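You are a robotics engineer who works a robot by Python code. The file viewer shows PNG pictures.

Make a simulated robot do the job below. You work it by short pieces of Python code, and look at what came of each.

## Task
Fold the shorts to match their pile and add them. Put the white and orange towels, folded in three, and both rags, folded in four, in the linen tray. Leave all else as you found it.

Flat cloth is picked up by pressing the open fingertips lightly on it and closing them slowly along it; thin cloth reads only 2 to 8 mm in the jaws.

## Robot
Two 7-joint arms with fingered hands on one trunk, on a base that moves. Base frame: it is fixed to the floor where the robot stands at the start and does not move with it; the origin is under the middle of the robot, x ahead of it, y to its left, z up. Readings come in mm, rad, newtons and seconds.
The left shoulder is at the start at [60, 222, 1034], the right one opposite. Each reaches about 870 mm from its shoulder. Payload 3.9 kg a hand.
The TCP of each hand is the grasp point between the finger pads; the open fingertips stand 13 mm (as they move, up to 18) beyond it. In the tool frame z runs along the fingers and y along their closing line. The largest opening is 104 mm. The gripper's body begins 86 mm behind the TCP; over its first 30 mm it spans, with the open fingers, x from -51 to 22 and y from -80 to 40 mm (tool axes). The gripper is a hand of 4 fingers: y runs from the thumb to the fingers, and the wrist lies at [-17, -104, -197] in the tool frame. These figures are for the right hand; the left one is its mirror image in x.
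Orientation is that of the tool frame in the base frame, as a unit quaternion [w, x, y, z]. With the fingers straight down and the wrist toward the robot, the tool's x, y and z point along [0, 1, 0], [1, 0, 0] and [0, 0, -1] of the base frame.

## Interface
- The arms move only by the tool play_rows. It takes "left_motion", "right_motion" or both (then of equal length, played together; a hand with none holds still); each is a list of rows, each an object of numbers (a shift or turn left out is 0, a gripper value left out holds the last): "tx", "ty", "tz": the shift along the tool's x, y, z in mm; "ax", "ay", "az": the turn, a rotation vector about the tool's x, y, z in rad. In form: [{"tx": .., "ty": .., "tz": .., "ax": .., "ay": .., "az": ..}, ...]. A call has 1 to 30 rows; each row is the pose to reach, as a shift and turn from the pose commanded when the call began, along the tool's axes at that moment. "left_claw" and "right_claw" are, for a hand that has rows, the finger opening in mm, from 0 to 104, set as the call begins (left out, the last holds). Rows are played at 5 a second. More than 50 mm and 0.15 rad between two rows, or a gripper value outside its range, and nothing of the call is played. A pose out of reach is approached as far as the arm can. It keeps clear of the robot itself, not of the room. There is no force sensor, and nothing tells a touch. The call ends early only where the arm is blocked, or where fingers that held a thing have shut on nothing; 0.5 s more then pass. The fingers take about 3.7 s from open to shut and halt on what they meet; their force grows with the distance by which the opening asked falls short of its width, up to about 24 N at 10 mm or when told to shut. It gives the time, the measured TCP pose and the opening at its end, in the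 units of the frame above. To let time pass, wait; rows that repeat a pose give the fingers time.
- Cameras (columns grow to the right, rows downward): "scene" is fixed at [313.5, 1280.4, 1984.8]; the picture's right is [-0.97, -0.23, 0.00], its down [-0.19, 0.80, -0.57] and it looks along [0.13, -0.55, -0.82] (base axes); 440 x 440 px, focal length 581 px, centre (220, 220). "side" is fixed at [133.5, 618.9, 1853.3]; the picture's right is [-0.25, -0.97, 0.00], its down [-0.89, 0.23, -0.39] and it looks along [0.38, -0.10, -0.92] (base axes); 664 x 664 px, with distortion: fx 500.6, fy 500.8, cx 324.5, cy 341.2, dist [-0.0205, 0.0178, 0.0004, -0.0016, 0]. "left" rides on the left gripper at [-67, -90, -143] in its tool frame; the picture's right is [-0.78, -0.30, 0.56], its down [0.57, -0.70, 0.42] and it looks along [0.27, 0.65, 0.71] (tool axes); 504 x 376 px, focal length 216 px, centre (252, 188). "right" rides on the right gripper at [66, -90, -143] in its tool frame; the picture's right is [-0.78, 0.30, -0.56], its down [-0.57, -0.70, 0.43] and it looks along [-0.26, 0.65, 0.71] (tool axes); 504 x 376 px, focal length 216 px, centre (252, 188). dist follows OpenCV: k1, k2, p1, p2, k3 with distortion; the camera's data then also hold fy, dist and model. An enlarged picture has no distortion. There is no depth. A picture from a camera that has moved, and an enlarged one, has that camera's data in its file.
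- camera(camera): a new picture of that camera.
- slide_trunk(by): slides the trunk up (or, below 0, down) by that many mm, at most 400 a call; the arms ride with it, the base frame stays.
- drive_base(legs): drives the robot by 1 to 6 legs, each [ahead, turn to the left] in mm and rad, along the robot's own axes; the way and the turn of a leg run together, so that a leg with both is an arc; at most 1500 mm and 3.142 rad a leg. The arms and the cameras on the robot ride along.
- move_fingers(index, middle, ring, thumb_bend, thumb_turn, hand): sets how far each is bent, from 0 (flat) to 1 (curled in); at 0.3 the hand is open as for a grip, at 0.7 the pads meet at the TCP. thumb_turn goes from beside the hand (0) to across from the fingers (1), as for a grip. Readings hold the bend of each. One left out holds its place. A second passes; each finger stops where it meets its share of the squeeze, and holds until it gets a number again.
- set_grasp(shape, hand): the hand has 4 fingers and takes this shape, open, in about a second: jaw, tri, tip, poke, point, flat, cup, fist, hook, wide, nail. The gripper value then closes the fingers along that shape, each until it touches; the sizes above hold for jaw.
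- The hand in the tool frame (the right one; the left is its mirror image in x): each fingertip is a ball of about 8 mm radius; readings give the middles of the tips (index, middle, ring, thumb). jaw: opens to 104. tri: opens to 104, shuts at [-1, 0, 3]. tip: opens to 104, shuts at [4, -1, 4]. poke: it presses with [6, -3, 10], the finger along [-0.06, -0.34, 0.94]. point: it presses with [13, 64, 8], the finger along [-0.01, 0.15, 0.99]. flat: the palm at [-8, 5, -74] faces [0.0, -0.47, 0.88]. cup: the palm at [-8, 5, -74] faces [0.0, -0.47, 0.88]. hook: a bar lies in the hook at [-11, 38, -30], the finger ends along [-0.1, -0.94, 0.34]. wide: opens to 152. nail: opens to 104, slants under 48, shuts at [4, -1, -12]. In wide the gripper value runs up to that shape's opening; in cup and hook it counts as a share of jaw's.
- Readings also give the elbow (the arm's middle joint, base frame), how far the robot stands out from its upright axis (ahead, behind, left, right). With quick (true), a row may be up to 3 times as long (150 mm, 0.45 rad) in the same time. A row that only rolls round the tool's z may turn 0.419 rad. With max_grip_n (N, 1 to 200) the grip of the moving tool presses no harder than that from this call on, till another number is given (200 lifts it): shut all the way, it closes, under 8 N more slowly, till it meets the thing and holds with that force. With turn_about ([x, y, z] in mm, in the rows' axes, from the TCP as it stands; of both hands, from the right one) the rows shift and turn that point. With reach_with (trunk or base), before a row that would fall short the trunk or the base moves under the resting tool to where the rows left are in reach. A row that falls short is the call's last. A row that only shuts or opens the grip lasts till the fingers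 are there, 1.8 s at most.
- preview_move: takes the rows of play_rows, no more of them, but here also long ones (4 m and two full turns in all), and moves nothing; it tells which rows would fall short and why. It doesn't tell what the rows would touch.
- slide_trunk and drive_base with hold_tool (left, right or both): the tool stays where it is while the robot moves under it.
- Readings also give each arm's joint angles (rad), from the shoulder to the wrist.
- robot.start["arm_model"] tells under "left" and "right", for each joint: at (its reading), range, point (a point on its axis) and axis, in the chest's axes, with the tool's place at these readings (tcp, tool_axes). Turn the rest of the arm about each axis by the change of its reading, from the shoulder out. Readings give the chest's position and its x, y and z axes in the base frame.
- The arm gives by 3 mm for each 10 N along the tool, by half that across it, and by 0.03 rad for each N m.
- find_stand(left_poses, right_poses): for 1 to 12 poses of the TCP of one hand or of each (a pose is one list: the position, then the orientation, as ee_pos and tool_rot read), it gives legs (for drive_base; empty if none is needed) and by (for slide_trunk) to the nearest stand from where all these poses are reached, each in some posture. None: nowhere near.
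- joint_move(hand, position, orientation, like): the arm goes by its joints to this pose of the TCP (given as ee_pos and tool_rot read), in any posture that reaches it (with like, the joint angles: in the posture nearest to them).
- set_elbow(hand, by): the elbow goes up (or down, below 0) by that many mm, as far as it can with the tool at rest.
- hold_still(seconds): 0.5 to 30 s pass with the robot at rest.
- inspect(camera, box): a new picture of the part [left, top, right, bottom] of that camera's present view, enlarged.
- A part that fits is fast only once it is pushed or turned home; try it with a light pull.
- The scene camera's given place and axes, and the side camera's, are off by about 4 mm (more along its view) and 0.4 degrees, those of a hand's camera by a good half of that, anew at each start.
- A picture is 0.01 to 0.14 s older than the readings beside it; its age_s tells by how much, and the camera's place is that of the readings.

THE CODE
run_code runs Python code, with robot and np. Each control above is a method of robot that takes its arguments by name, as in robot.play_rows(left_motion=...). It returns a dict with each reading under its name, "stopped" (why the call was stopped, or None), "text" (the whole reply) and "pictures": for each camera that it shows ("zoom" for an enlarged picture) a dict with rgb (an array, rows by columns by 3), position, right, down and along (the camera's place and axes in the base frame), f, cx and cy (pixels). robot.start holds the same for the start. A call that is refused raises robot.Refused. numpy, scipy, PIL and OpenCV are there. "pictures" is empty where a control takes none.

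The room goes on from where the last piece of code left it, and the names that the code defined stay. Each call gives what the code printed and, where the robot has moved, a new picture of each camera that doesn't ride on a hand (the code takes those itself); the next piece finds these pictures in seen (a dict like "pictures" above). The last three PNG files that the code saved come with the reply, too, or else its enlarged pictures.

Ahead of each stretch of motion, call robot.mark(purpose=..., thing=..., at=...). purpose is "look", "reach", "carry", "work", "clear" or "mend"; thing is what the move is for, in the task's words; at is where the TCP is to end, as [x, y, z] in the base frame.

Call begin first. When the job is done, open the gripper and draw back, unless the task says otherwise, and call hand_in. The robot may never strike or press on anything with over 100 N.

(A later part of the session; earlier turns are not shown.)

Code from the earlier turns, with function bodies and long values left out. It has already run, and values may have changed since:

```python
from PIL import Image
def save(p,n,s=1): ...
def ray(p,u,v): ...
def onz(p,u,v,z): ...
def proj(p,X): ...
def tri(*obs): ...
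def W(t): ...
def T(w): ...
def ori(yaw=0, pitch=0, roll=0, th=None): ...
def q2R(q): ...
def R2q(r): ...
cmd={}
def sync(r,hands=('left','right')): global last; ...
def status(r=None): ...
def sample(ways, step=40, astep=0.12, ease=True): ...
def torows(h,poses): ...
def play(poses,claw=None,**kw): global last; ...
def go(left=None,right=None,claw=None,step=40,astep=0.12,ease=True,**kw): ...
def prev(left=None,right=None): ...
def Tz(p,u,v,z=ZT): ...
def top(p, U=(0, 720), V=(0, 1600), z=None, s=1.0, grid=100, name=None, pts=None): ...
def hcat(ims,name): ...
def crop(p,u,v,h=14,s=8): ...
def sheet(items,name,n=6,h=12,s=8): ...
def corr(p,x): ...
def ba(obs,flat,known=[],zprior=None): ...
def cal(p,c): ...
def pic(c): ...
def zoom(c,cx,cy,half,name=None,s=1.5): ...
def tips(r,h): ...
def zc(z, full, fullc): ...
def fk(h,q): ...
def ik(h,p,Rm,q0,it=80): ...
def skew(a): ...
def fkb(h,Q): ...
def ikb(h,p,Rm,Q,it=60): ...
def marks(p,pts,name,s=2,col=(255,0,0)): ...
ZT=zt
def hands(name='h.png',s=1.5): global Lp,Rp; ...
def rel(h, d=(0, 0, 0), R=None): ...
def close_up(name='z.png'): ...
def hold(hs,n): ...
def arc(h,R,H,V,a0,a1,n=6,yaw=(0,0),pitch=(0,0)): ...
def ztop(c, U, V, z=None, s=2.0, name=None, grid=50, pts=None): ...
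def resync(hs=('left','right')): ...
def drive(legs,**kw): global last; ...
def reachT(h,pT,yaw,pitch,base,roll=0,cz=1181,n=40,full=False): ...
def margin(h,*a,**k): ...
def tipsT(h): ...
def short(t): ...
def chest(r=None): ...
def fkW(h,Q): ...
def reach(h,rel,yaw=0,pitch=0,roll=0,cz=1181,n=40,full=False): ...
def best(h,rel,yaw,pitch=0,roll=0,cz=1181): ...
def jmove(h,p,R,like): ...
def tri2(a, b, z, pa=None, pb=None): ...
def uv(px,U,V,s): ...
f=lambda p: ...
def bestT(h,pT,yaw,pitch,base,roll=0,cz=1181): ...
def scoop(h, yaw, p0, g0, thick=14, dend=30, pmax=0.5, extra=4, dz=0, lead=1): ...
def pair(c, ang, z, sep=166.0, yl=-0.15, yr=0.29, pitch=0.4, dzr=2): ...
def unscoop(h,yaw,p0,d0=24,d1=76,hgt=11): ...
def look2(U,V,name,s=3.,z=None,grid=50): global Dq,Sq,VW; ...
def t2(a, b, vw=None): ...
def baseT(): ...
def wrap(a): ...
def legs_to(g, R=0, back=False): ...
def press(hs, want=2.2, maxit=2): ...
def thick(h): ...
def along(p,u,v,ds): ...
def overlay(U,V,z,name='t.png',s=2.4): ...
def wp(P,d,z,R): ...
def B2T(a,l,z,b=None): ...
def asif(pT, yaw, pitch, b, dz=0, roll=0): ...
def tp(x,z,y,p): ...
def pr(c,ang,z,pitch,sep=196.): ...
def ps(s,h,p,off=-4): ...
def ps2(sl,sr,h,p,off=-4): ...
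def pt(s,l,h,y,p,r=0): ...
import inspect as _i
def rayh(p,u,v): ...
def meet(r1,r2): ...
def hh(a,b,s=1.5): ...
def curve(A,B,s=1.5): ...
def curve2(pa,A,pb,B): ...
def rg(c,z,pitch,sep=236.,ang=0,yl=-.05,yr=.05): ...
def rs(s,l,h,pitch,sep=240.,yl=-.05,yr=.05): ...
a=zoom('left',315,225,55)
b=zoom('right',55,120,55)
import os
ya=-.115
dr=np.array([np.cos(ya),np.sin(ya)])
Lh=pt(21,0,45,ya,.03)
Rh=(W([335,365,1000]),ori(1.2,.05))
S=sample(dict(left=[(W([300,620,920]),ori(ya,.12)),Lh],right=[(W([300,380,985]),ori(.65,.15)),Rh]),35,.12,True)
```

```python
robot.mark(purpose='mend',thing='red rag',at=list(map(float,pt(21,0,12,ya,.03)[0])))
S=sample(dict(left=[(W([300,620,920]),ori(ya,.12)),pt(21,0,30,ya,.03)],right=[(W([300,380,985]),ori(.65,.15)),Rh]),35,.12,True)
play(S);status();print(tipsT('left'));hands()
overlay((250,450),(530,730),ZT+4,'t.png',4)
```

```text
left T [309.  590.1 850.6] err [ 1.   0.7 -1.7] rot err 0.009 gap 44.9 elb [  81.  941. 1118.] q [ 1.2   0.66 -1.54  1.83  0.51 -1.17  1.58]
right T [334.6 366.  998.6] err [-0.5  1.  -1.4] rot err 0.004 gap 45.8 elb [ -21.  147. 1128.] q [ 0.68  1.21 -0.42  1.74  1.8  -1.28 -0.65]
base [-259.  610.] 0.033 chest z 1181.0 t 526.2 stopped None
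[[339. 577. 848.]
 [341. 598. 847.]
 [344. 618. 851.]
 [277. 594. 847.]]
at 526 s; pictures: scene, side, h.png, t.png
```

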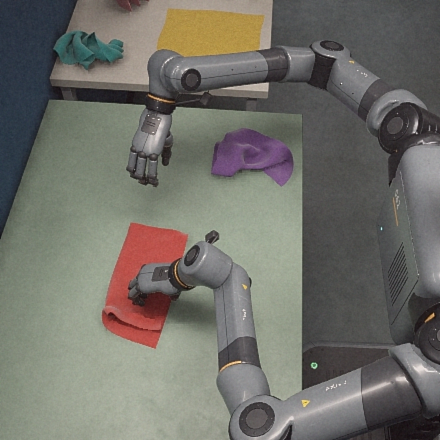

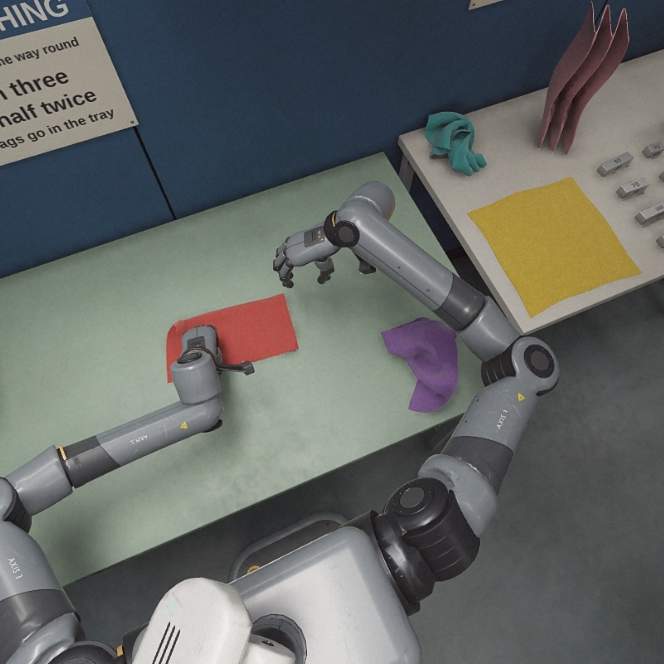

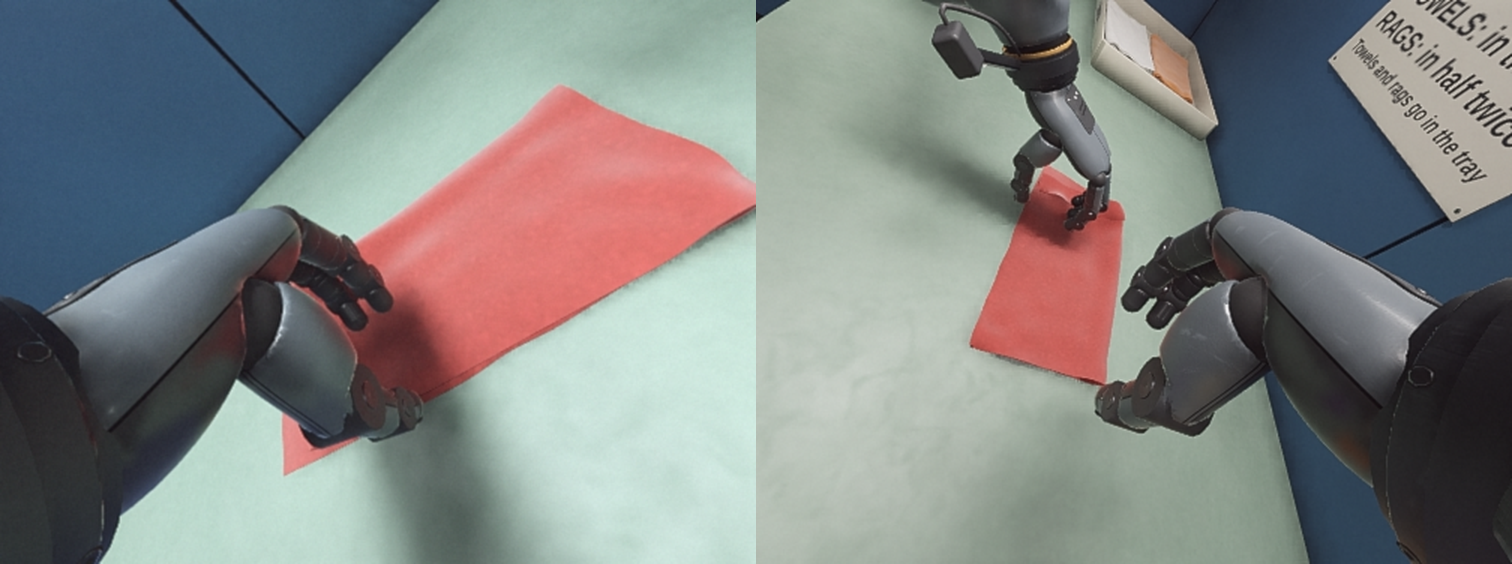

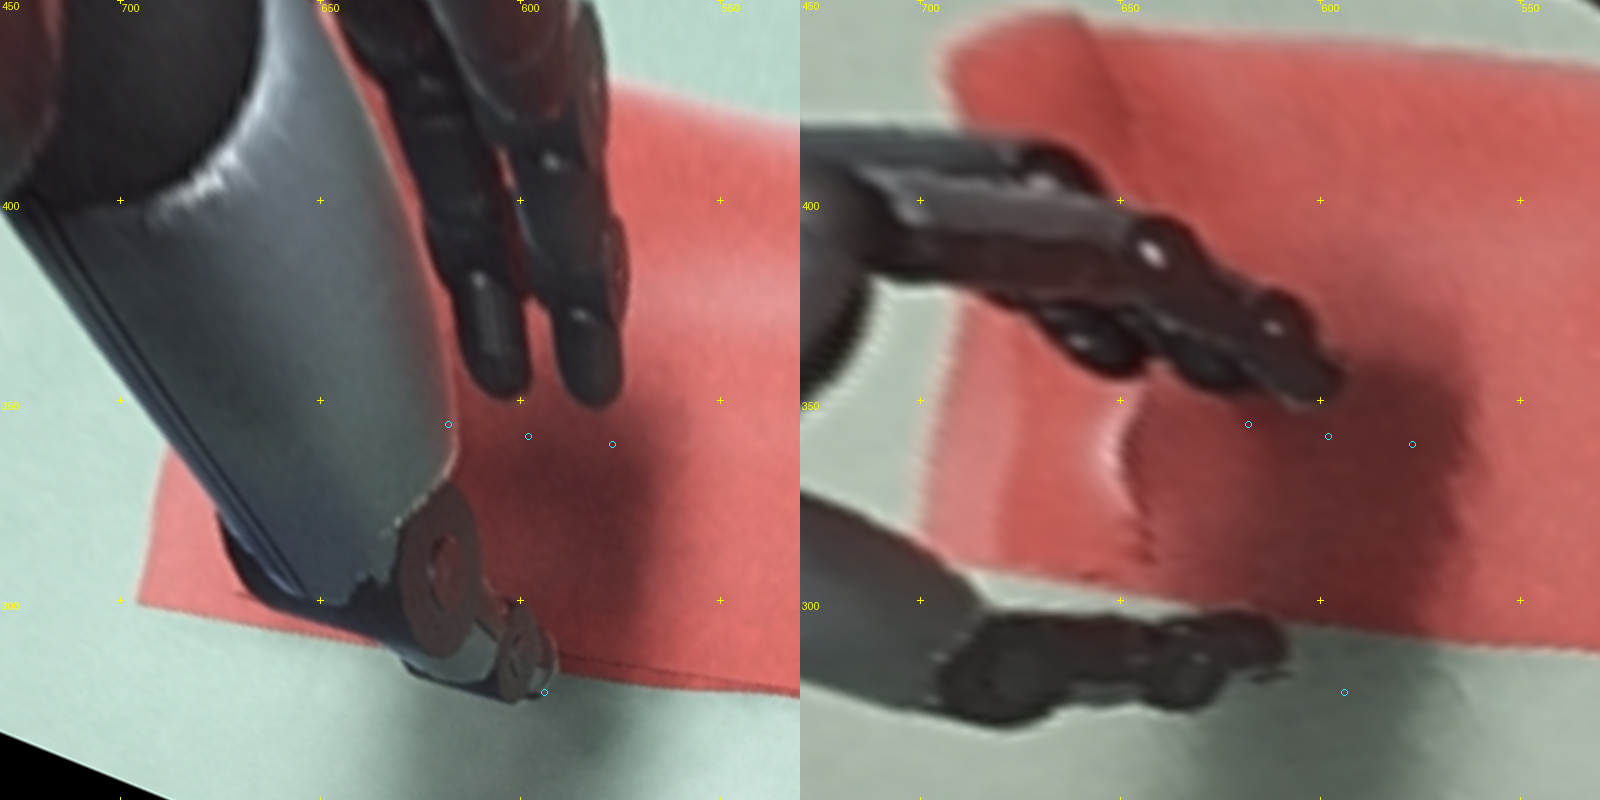

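```python
go(left=[pt(20,0,11,ya,.03)],step=8)
press(['left'],2.2,3);print(tipsT('left'))
h0=T(cmd['left'][0])[2]-ZT
rows=[pt(max(-3,20-2.8*(i+1)),0,h0,ya,.03) for i in range(1,12)]
play(dict(left=rows),claw=dict(left=0))
status();print(tipsT('left'),thick('left'))
a=zoom('left',262,245,70);b=zoom('right',205,135,50)
hcat([Image.fromarray(p['rgb']).resize((1008,752),Image.LANCZOS) for p in(a,b)],'z.png')
```

```text
give {'left': np.float64(1.6)} z {'left': 831.2}
[[338. 575. 828.]
 [340. 597. 828.]
 [343. 617. 831.]
 [276. 593. 827.]]
left T [285.4 591.3 831.7] err [ 1.5 -0.9  2.1] rot err 0.013 gap 0.0 elb [  74.  947. 1107.] q [ 1.16  0.66 -1.58  1.88  0.44 -1.18  1.64]
right T [334.4 365.8 998.6] err [-0.7  0.7 -1.4] rot err 0.005 gap 45.8 elb [ -21.  147. 1128.] q [ 0.68  1.21 -0.42  1.74  1.8  -1.28 -0.65]
base [-259.  610.] 0.033 chest z 1181.2 t 530.4 stopped None
[[290. 584. 829.]
 [290. 601. 828.]
 [289. 620. 832.]
 [276. 593. 829.]] [1.8 3. ]
at 530 s; pictures: scene, side
```

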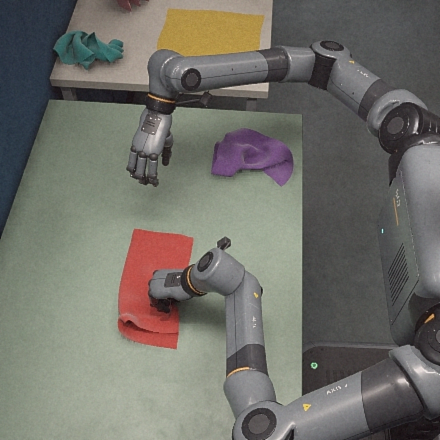

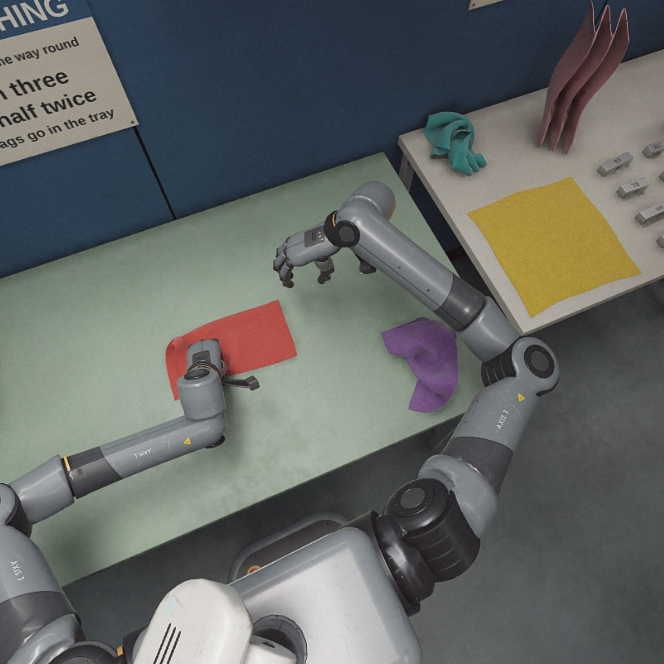

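```python
a=zoom('left',262,245,70);b=zoom('right',200,135,45)
hcat([Image.fromarray(p['rgb']).resize((1008,752),Image.LANCZOS) for p in(a,b)],'z4.png')
look2((200,460),(370,740),'l2.png',s=2.6,z=ZT+5)
```

```text
at 530 s; pictures: l2.png
```

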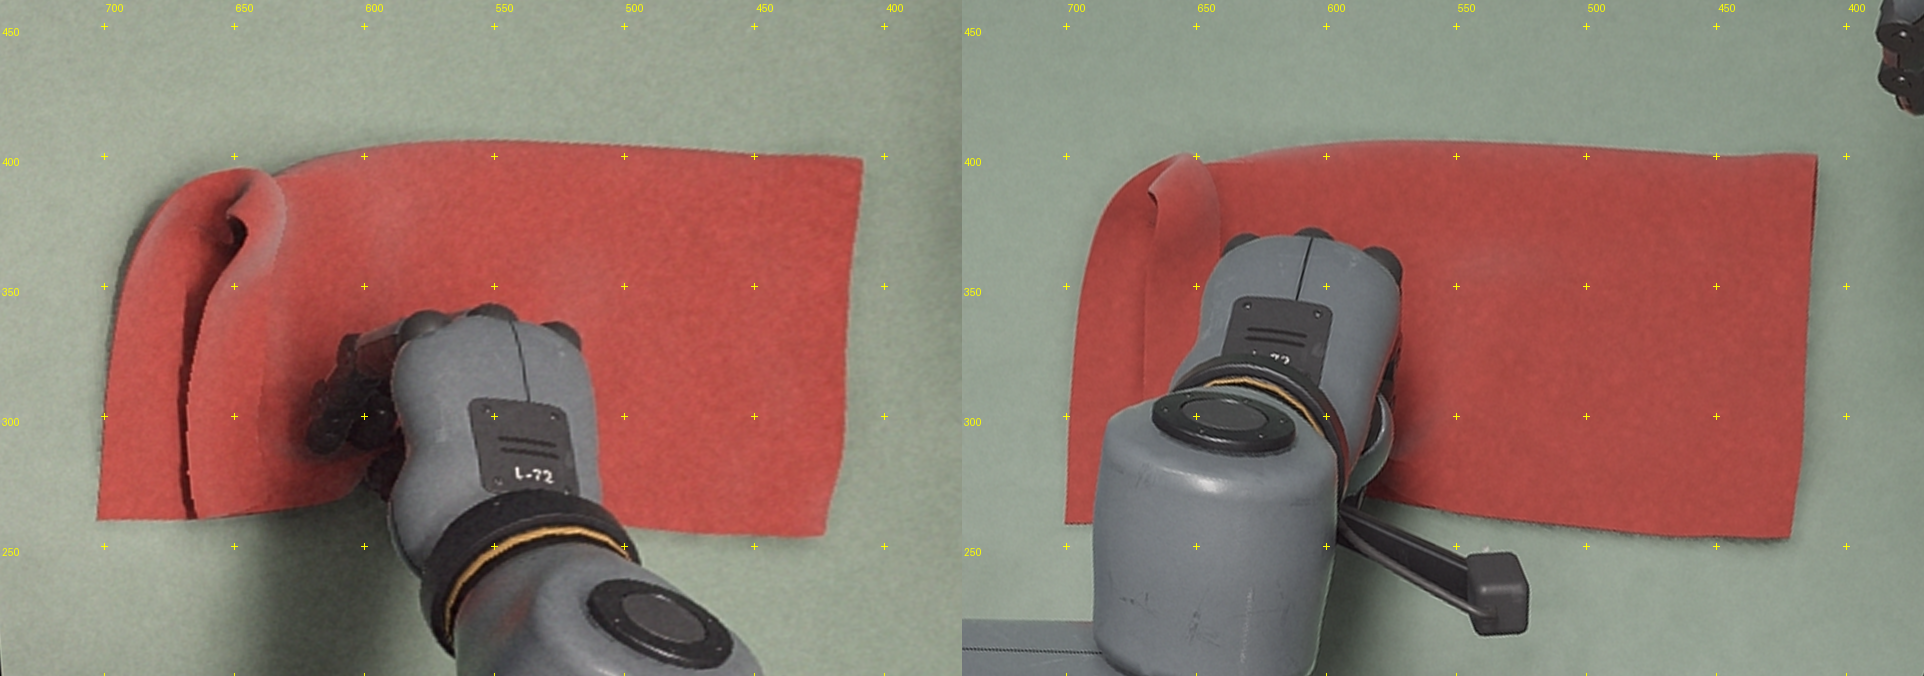

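View /workdir/runs/start0/z4.png

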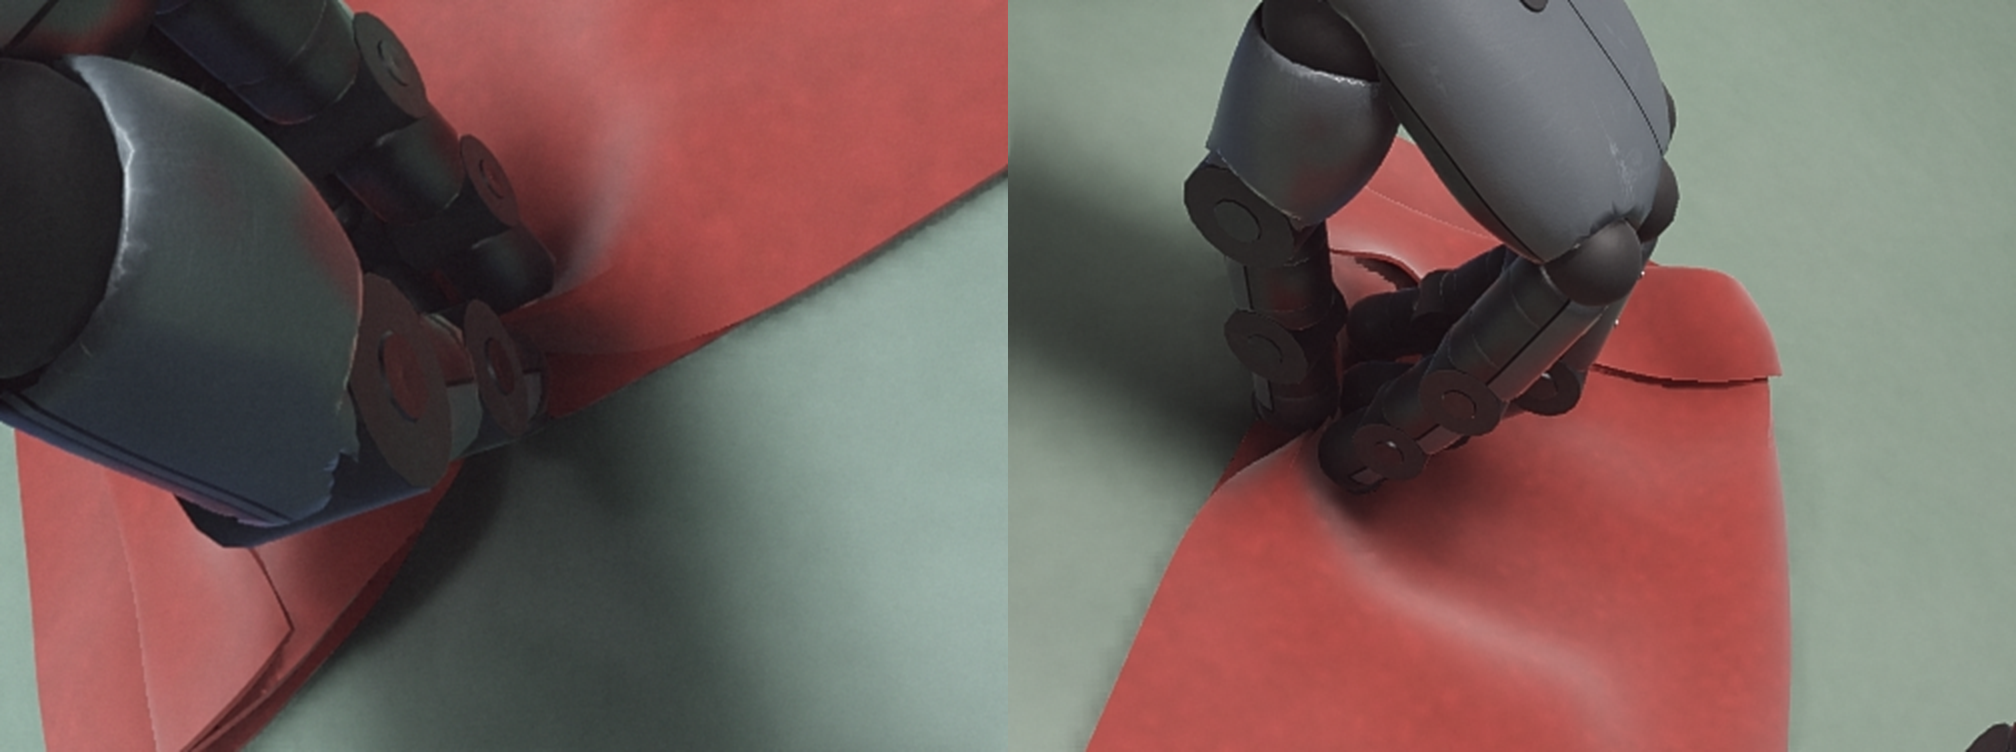

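```python
ya=-.03;E0=np.array([262.,592.]);dr=np.array([np.cos(ya),np.sin(ya)]);nr=np.array([-dr[1],dr[0]])
robot.mark(purpose='mend',thing='red rag',at=list(map(float,pt(130,0,125,ya,0)[0])))
go(left=[pt(22,0,20,-.1,.03),pt(30,0,45,-.08,.03)],step=12)
status();print(thick('left'))
hands()
a=zoom('left',262,245,70);b=zoom('right',200,125,45)
hcat([Image.fromarray(p['rgb']).resize((1008,752),Image.LANCZOS) for p in(a,b)],'z.png')
```

```text
left T [292.9 591.1 866. ] err [ 0.9  0.1 -1.3] rot err 0.007 gap 0.0 elb [  79.  946. 1121.] q [ 1.2   0.68 -1.52  1.91  0.52 -1.25  1.61]
right T [334.8 365.8 998.4] err [-0.3  0.8 -1.6] rot err 0.005 gap 45.8 elb [ -21.  147. 1128.] q [ 0.68  1.21 -0.42  1.74  1.8  -1.28 -0.65]
base [-259.  610.] 0.033 chest z 1181.0 t 531.8 stopped None
[1.8 3. ]
at 532 s; pictures: scene, side, h.png
```

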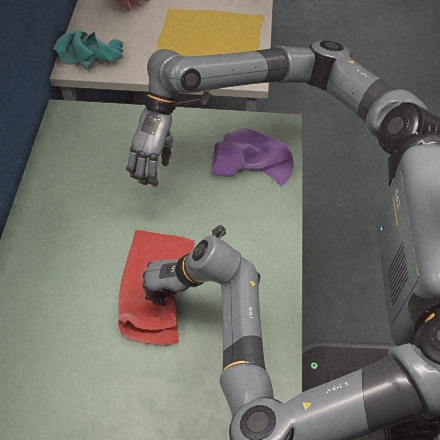

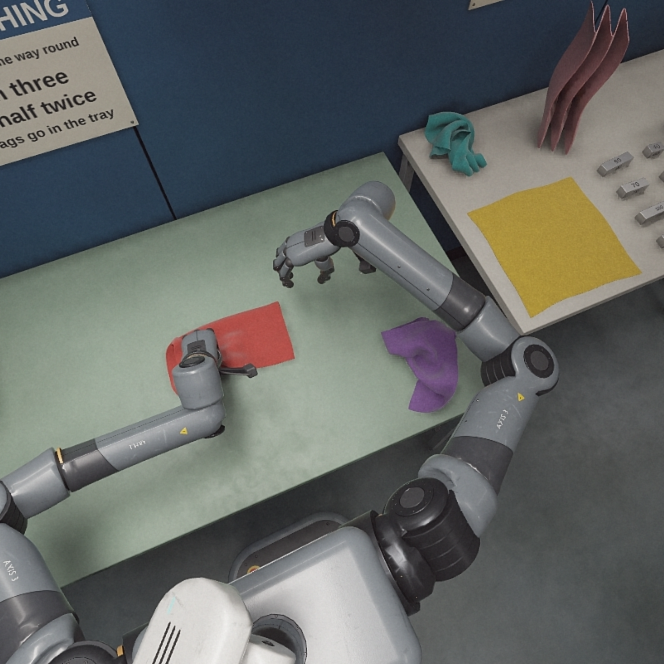

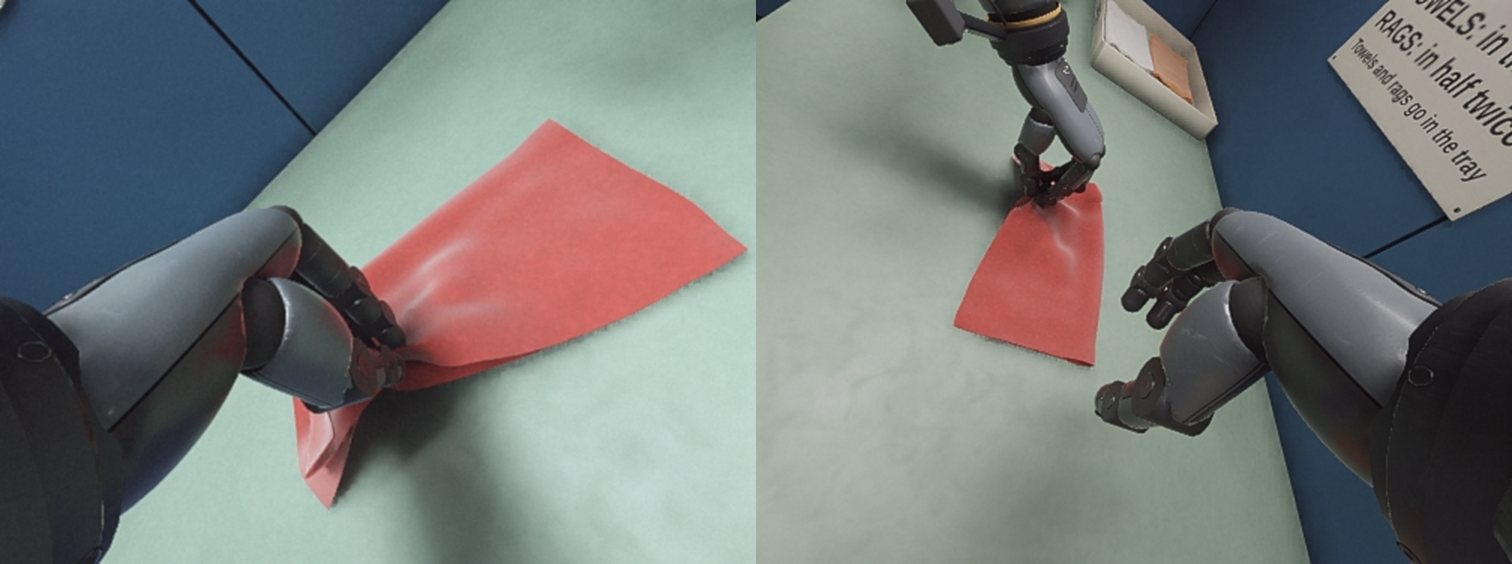

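View /workdir/runs/start0/z.png

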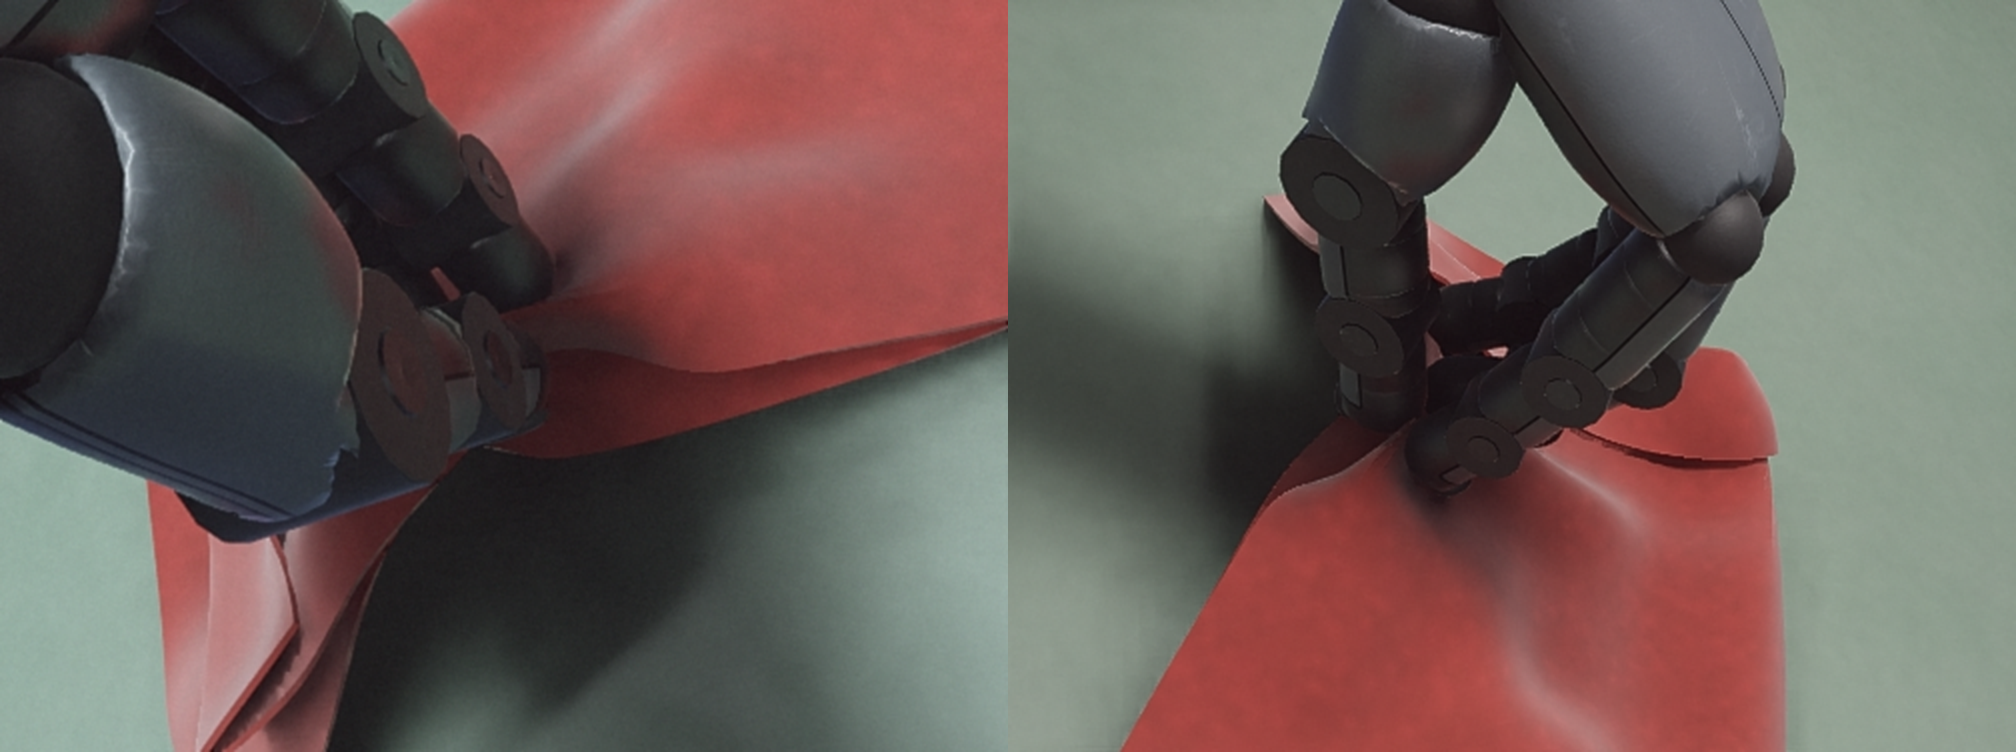

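```python
go(left=[pt(28,0,33,-.06,.38)],step=10,astep=.1)
play(dict(left=[pt(31,0,33,-.06,.38),pt(35,0,33.5,-.06,.38),pt(37,0,34,-.06,.38),pt(37,0,34,-.06,.38)]),claw=dict(left=13))
status();print(thick('left'))
a=zoom('left',262,245,70);b=zoom('right',195,130,45)
hcat([Image.fromarray(p['rgb']).resize((1008,752),Image.LANCZOS) for p in(a,b)],'z.png');hands()
```

```text
left T [299.1 590.6 854.7] err [ 0.2 -0.3 -1.6] rot err 0.005 gap 14.3 elb [  68.  948. 1090.] q [ 1.1   0.65 -1.66  1.89 -0.02 -1.3   1.87]
right T [334.8 365.8 998.4] err [-0.3  0.8 -1.6] rot err 0.005 gap 45.8 elb [ -21.  147. 1128.] q [ 0.68  1.21 -0.42  1.74  1.8  -1.28 -0.65]
base [-259.  610.] 0.033 chest z 1181.8 t 534.4 stopped None
[17.  18.8]
at 535 s; pictures: scene, side, h.png
```

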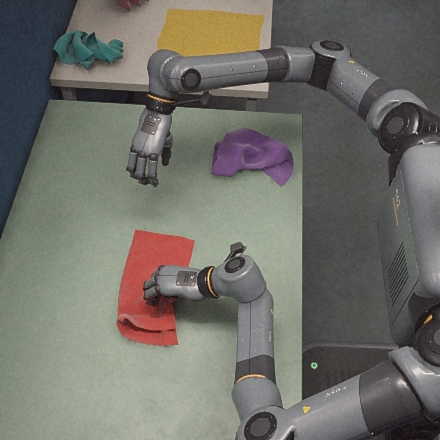

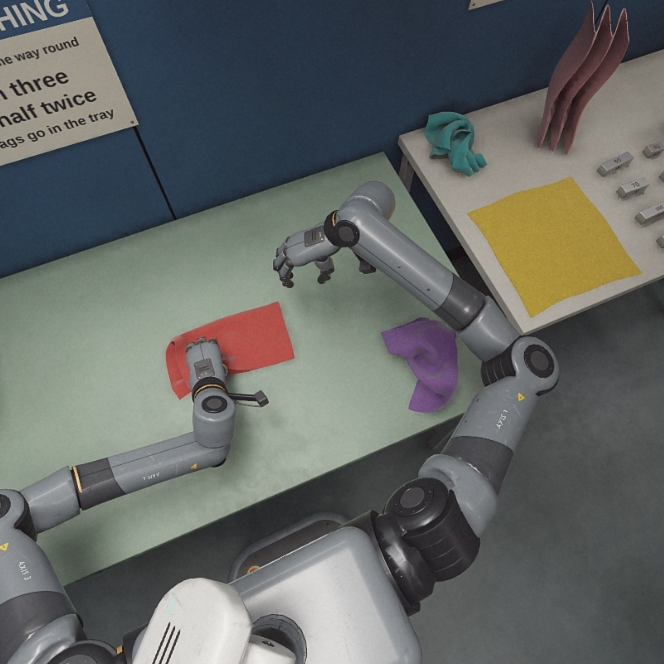

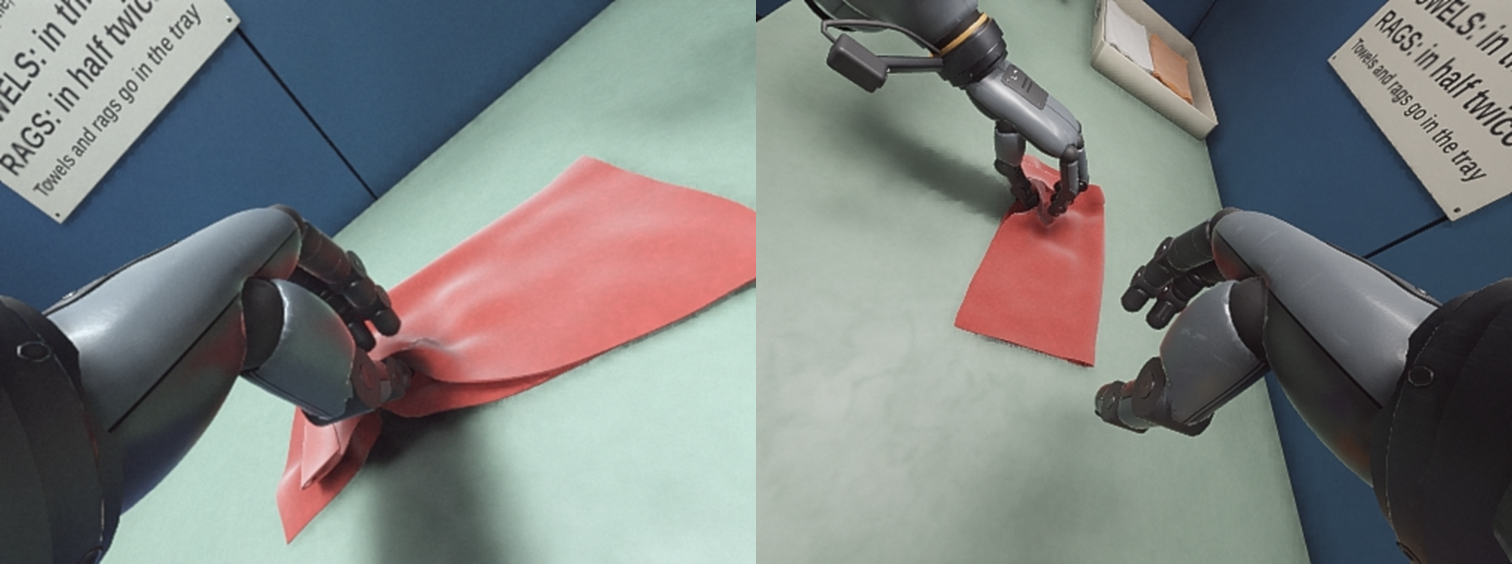

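View /workdir/runs/start0/z.png

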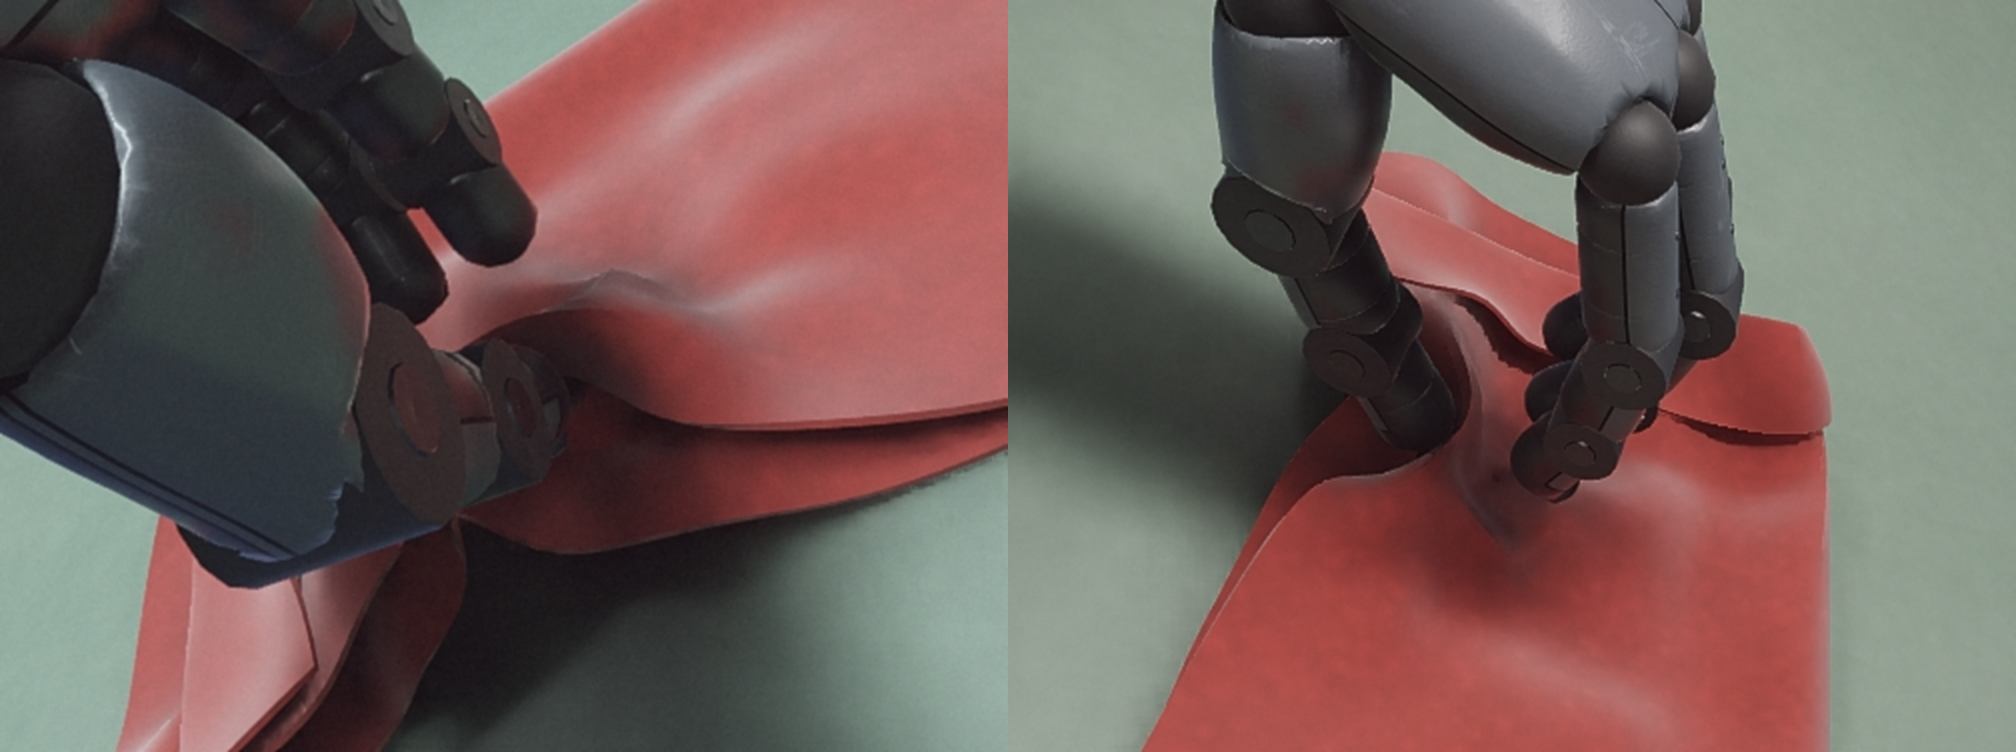

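```python
play(dict(left=[pt(39,0,35.5,-.06,.38),pt(41,0,36.5,-.06,.38),pt(42,0,37,-.06,.38),pt(42,0,37,-.06,.38)]),claw=dict(left=0))
print(thick('left'))
go(left=[pt(50,0,62,-.06,.33)],step=10)
status();print(thick('left'))
a=zoom('left',262,245,70);b=zoom('right',195,125,45)
hcat([Image.fromarray(p['rgb']).resize((1008,752),Image.LANCZOS) for p in(a,b)],'z.png');hands()
```

```text
[1.7 3.3]
left T [312.7 590.4 883.1] err [ 0.8 -0.  -1.2] rot err 0.004 gap 0.0 elb [  75.  949. 1111.] q [ 1.17  0.68 -1.61  1.92  0.13 -1.29  1.8 ]
right T [334.8 365.8 998.5] err [-0.3  0.8 -1.5] rot err 0.005 gap 45.8 elb [ -21.  146. 1132.] q [ 0.69  1.23 -0.44  1.74  1.82 -1.26 -0.65]
base [-259.  610.] 0.033 chest z 1180.3 t 537.2 stopped None
[-0.4  0.2]
at 537 s; pictures: scene, side, h.png
```

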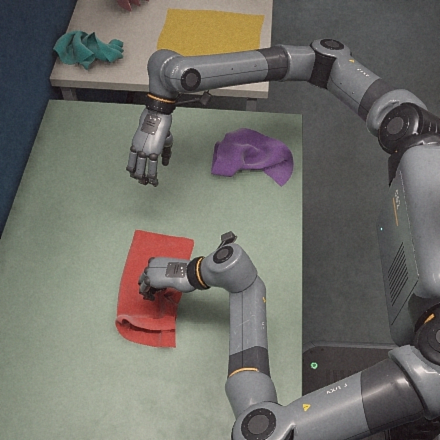

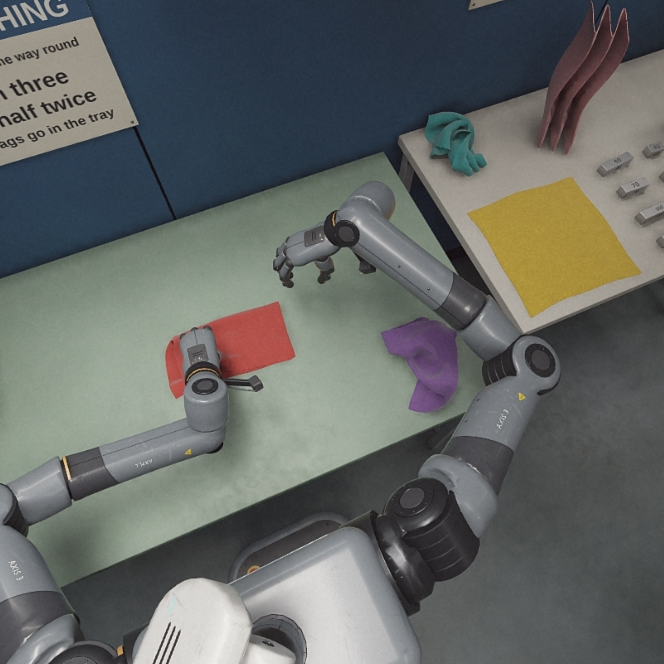

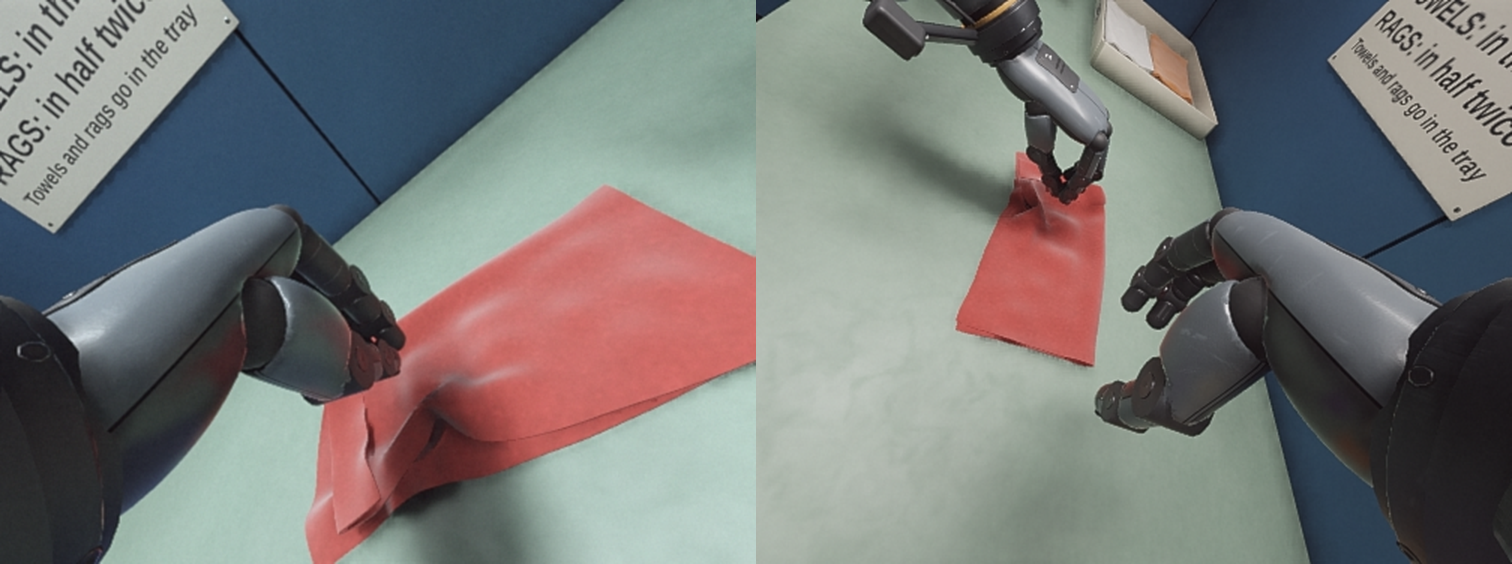

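View /workdir/runs/start0/z.png

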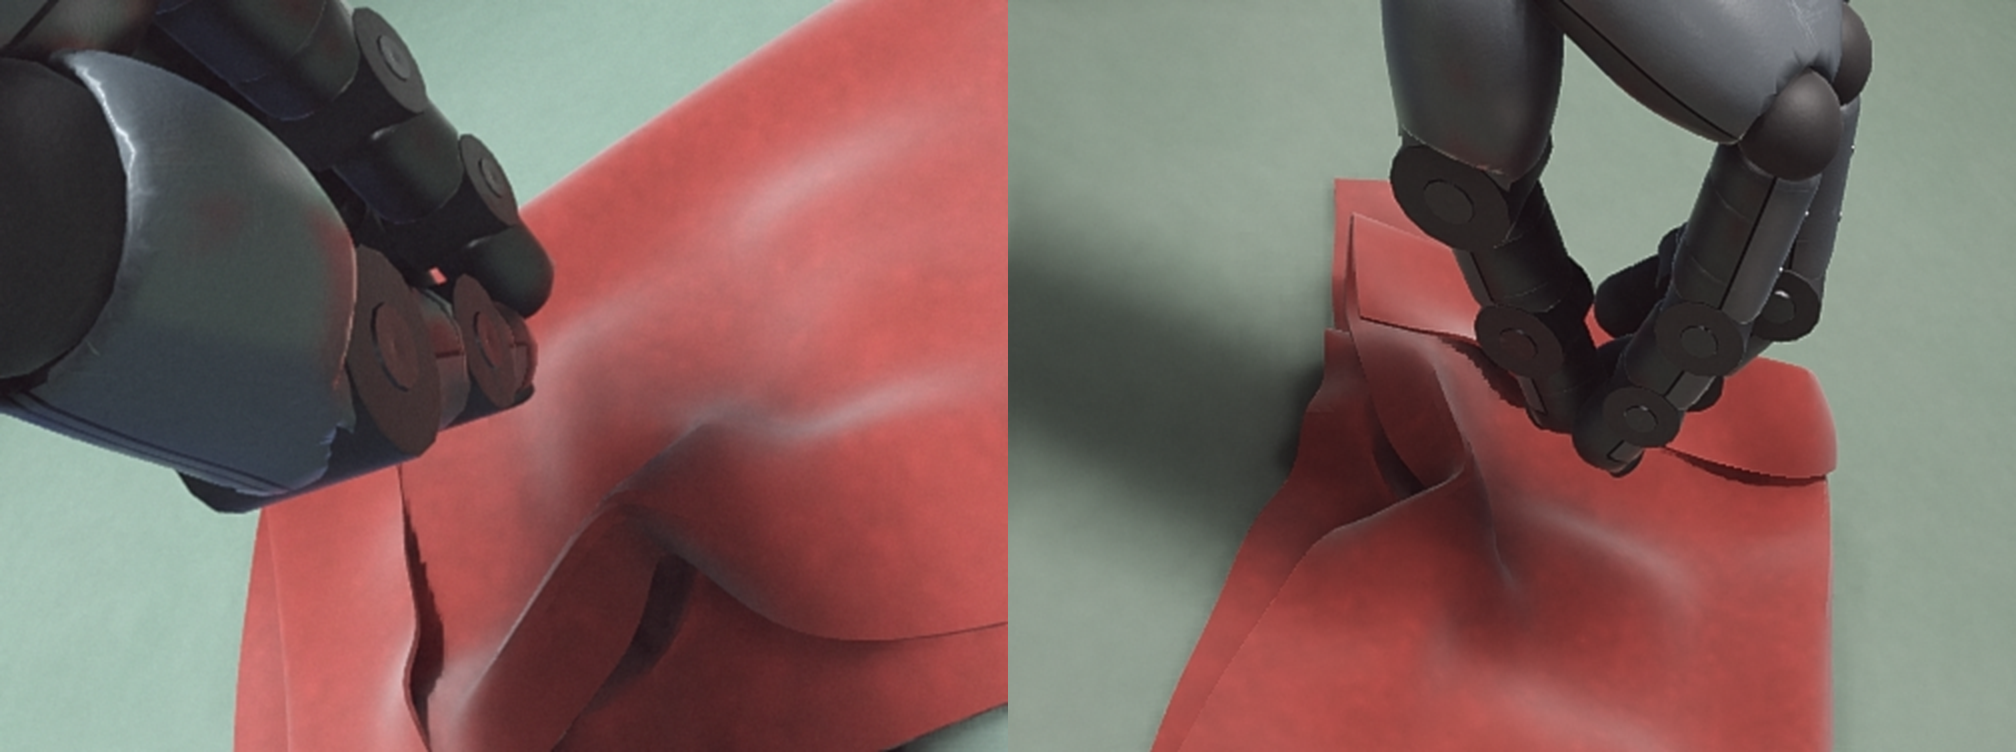

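```python
a=zoom('left',290,290,75);b=zoom('right',185,135,35)
hcat([Image.fromarray(p['rgb']).resize((1008,752),Image.LANCZOS) for p in(a,b)],'z.png');Za,Zb=a,b
def zz(pa,pb):
    p,e=meet(rayh(Za,pa[0]/2,pa[1]/2),rayh(Zb,(pb[0]-1008)/2,pb[1]/2));return T(p).round(0),round(e,1)
look2((230,430),(520,730),'l.png',s=4.5,z=ZT+5,grid=20)
```

```text
at 537 s; pictures: l.png
```

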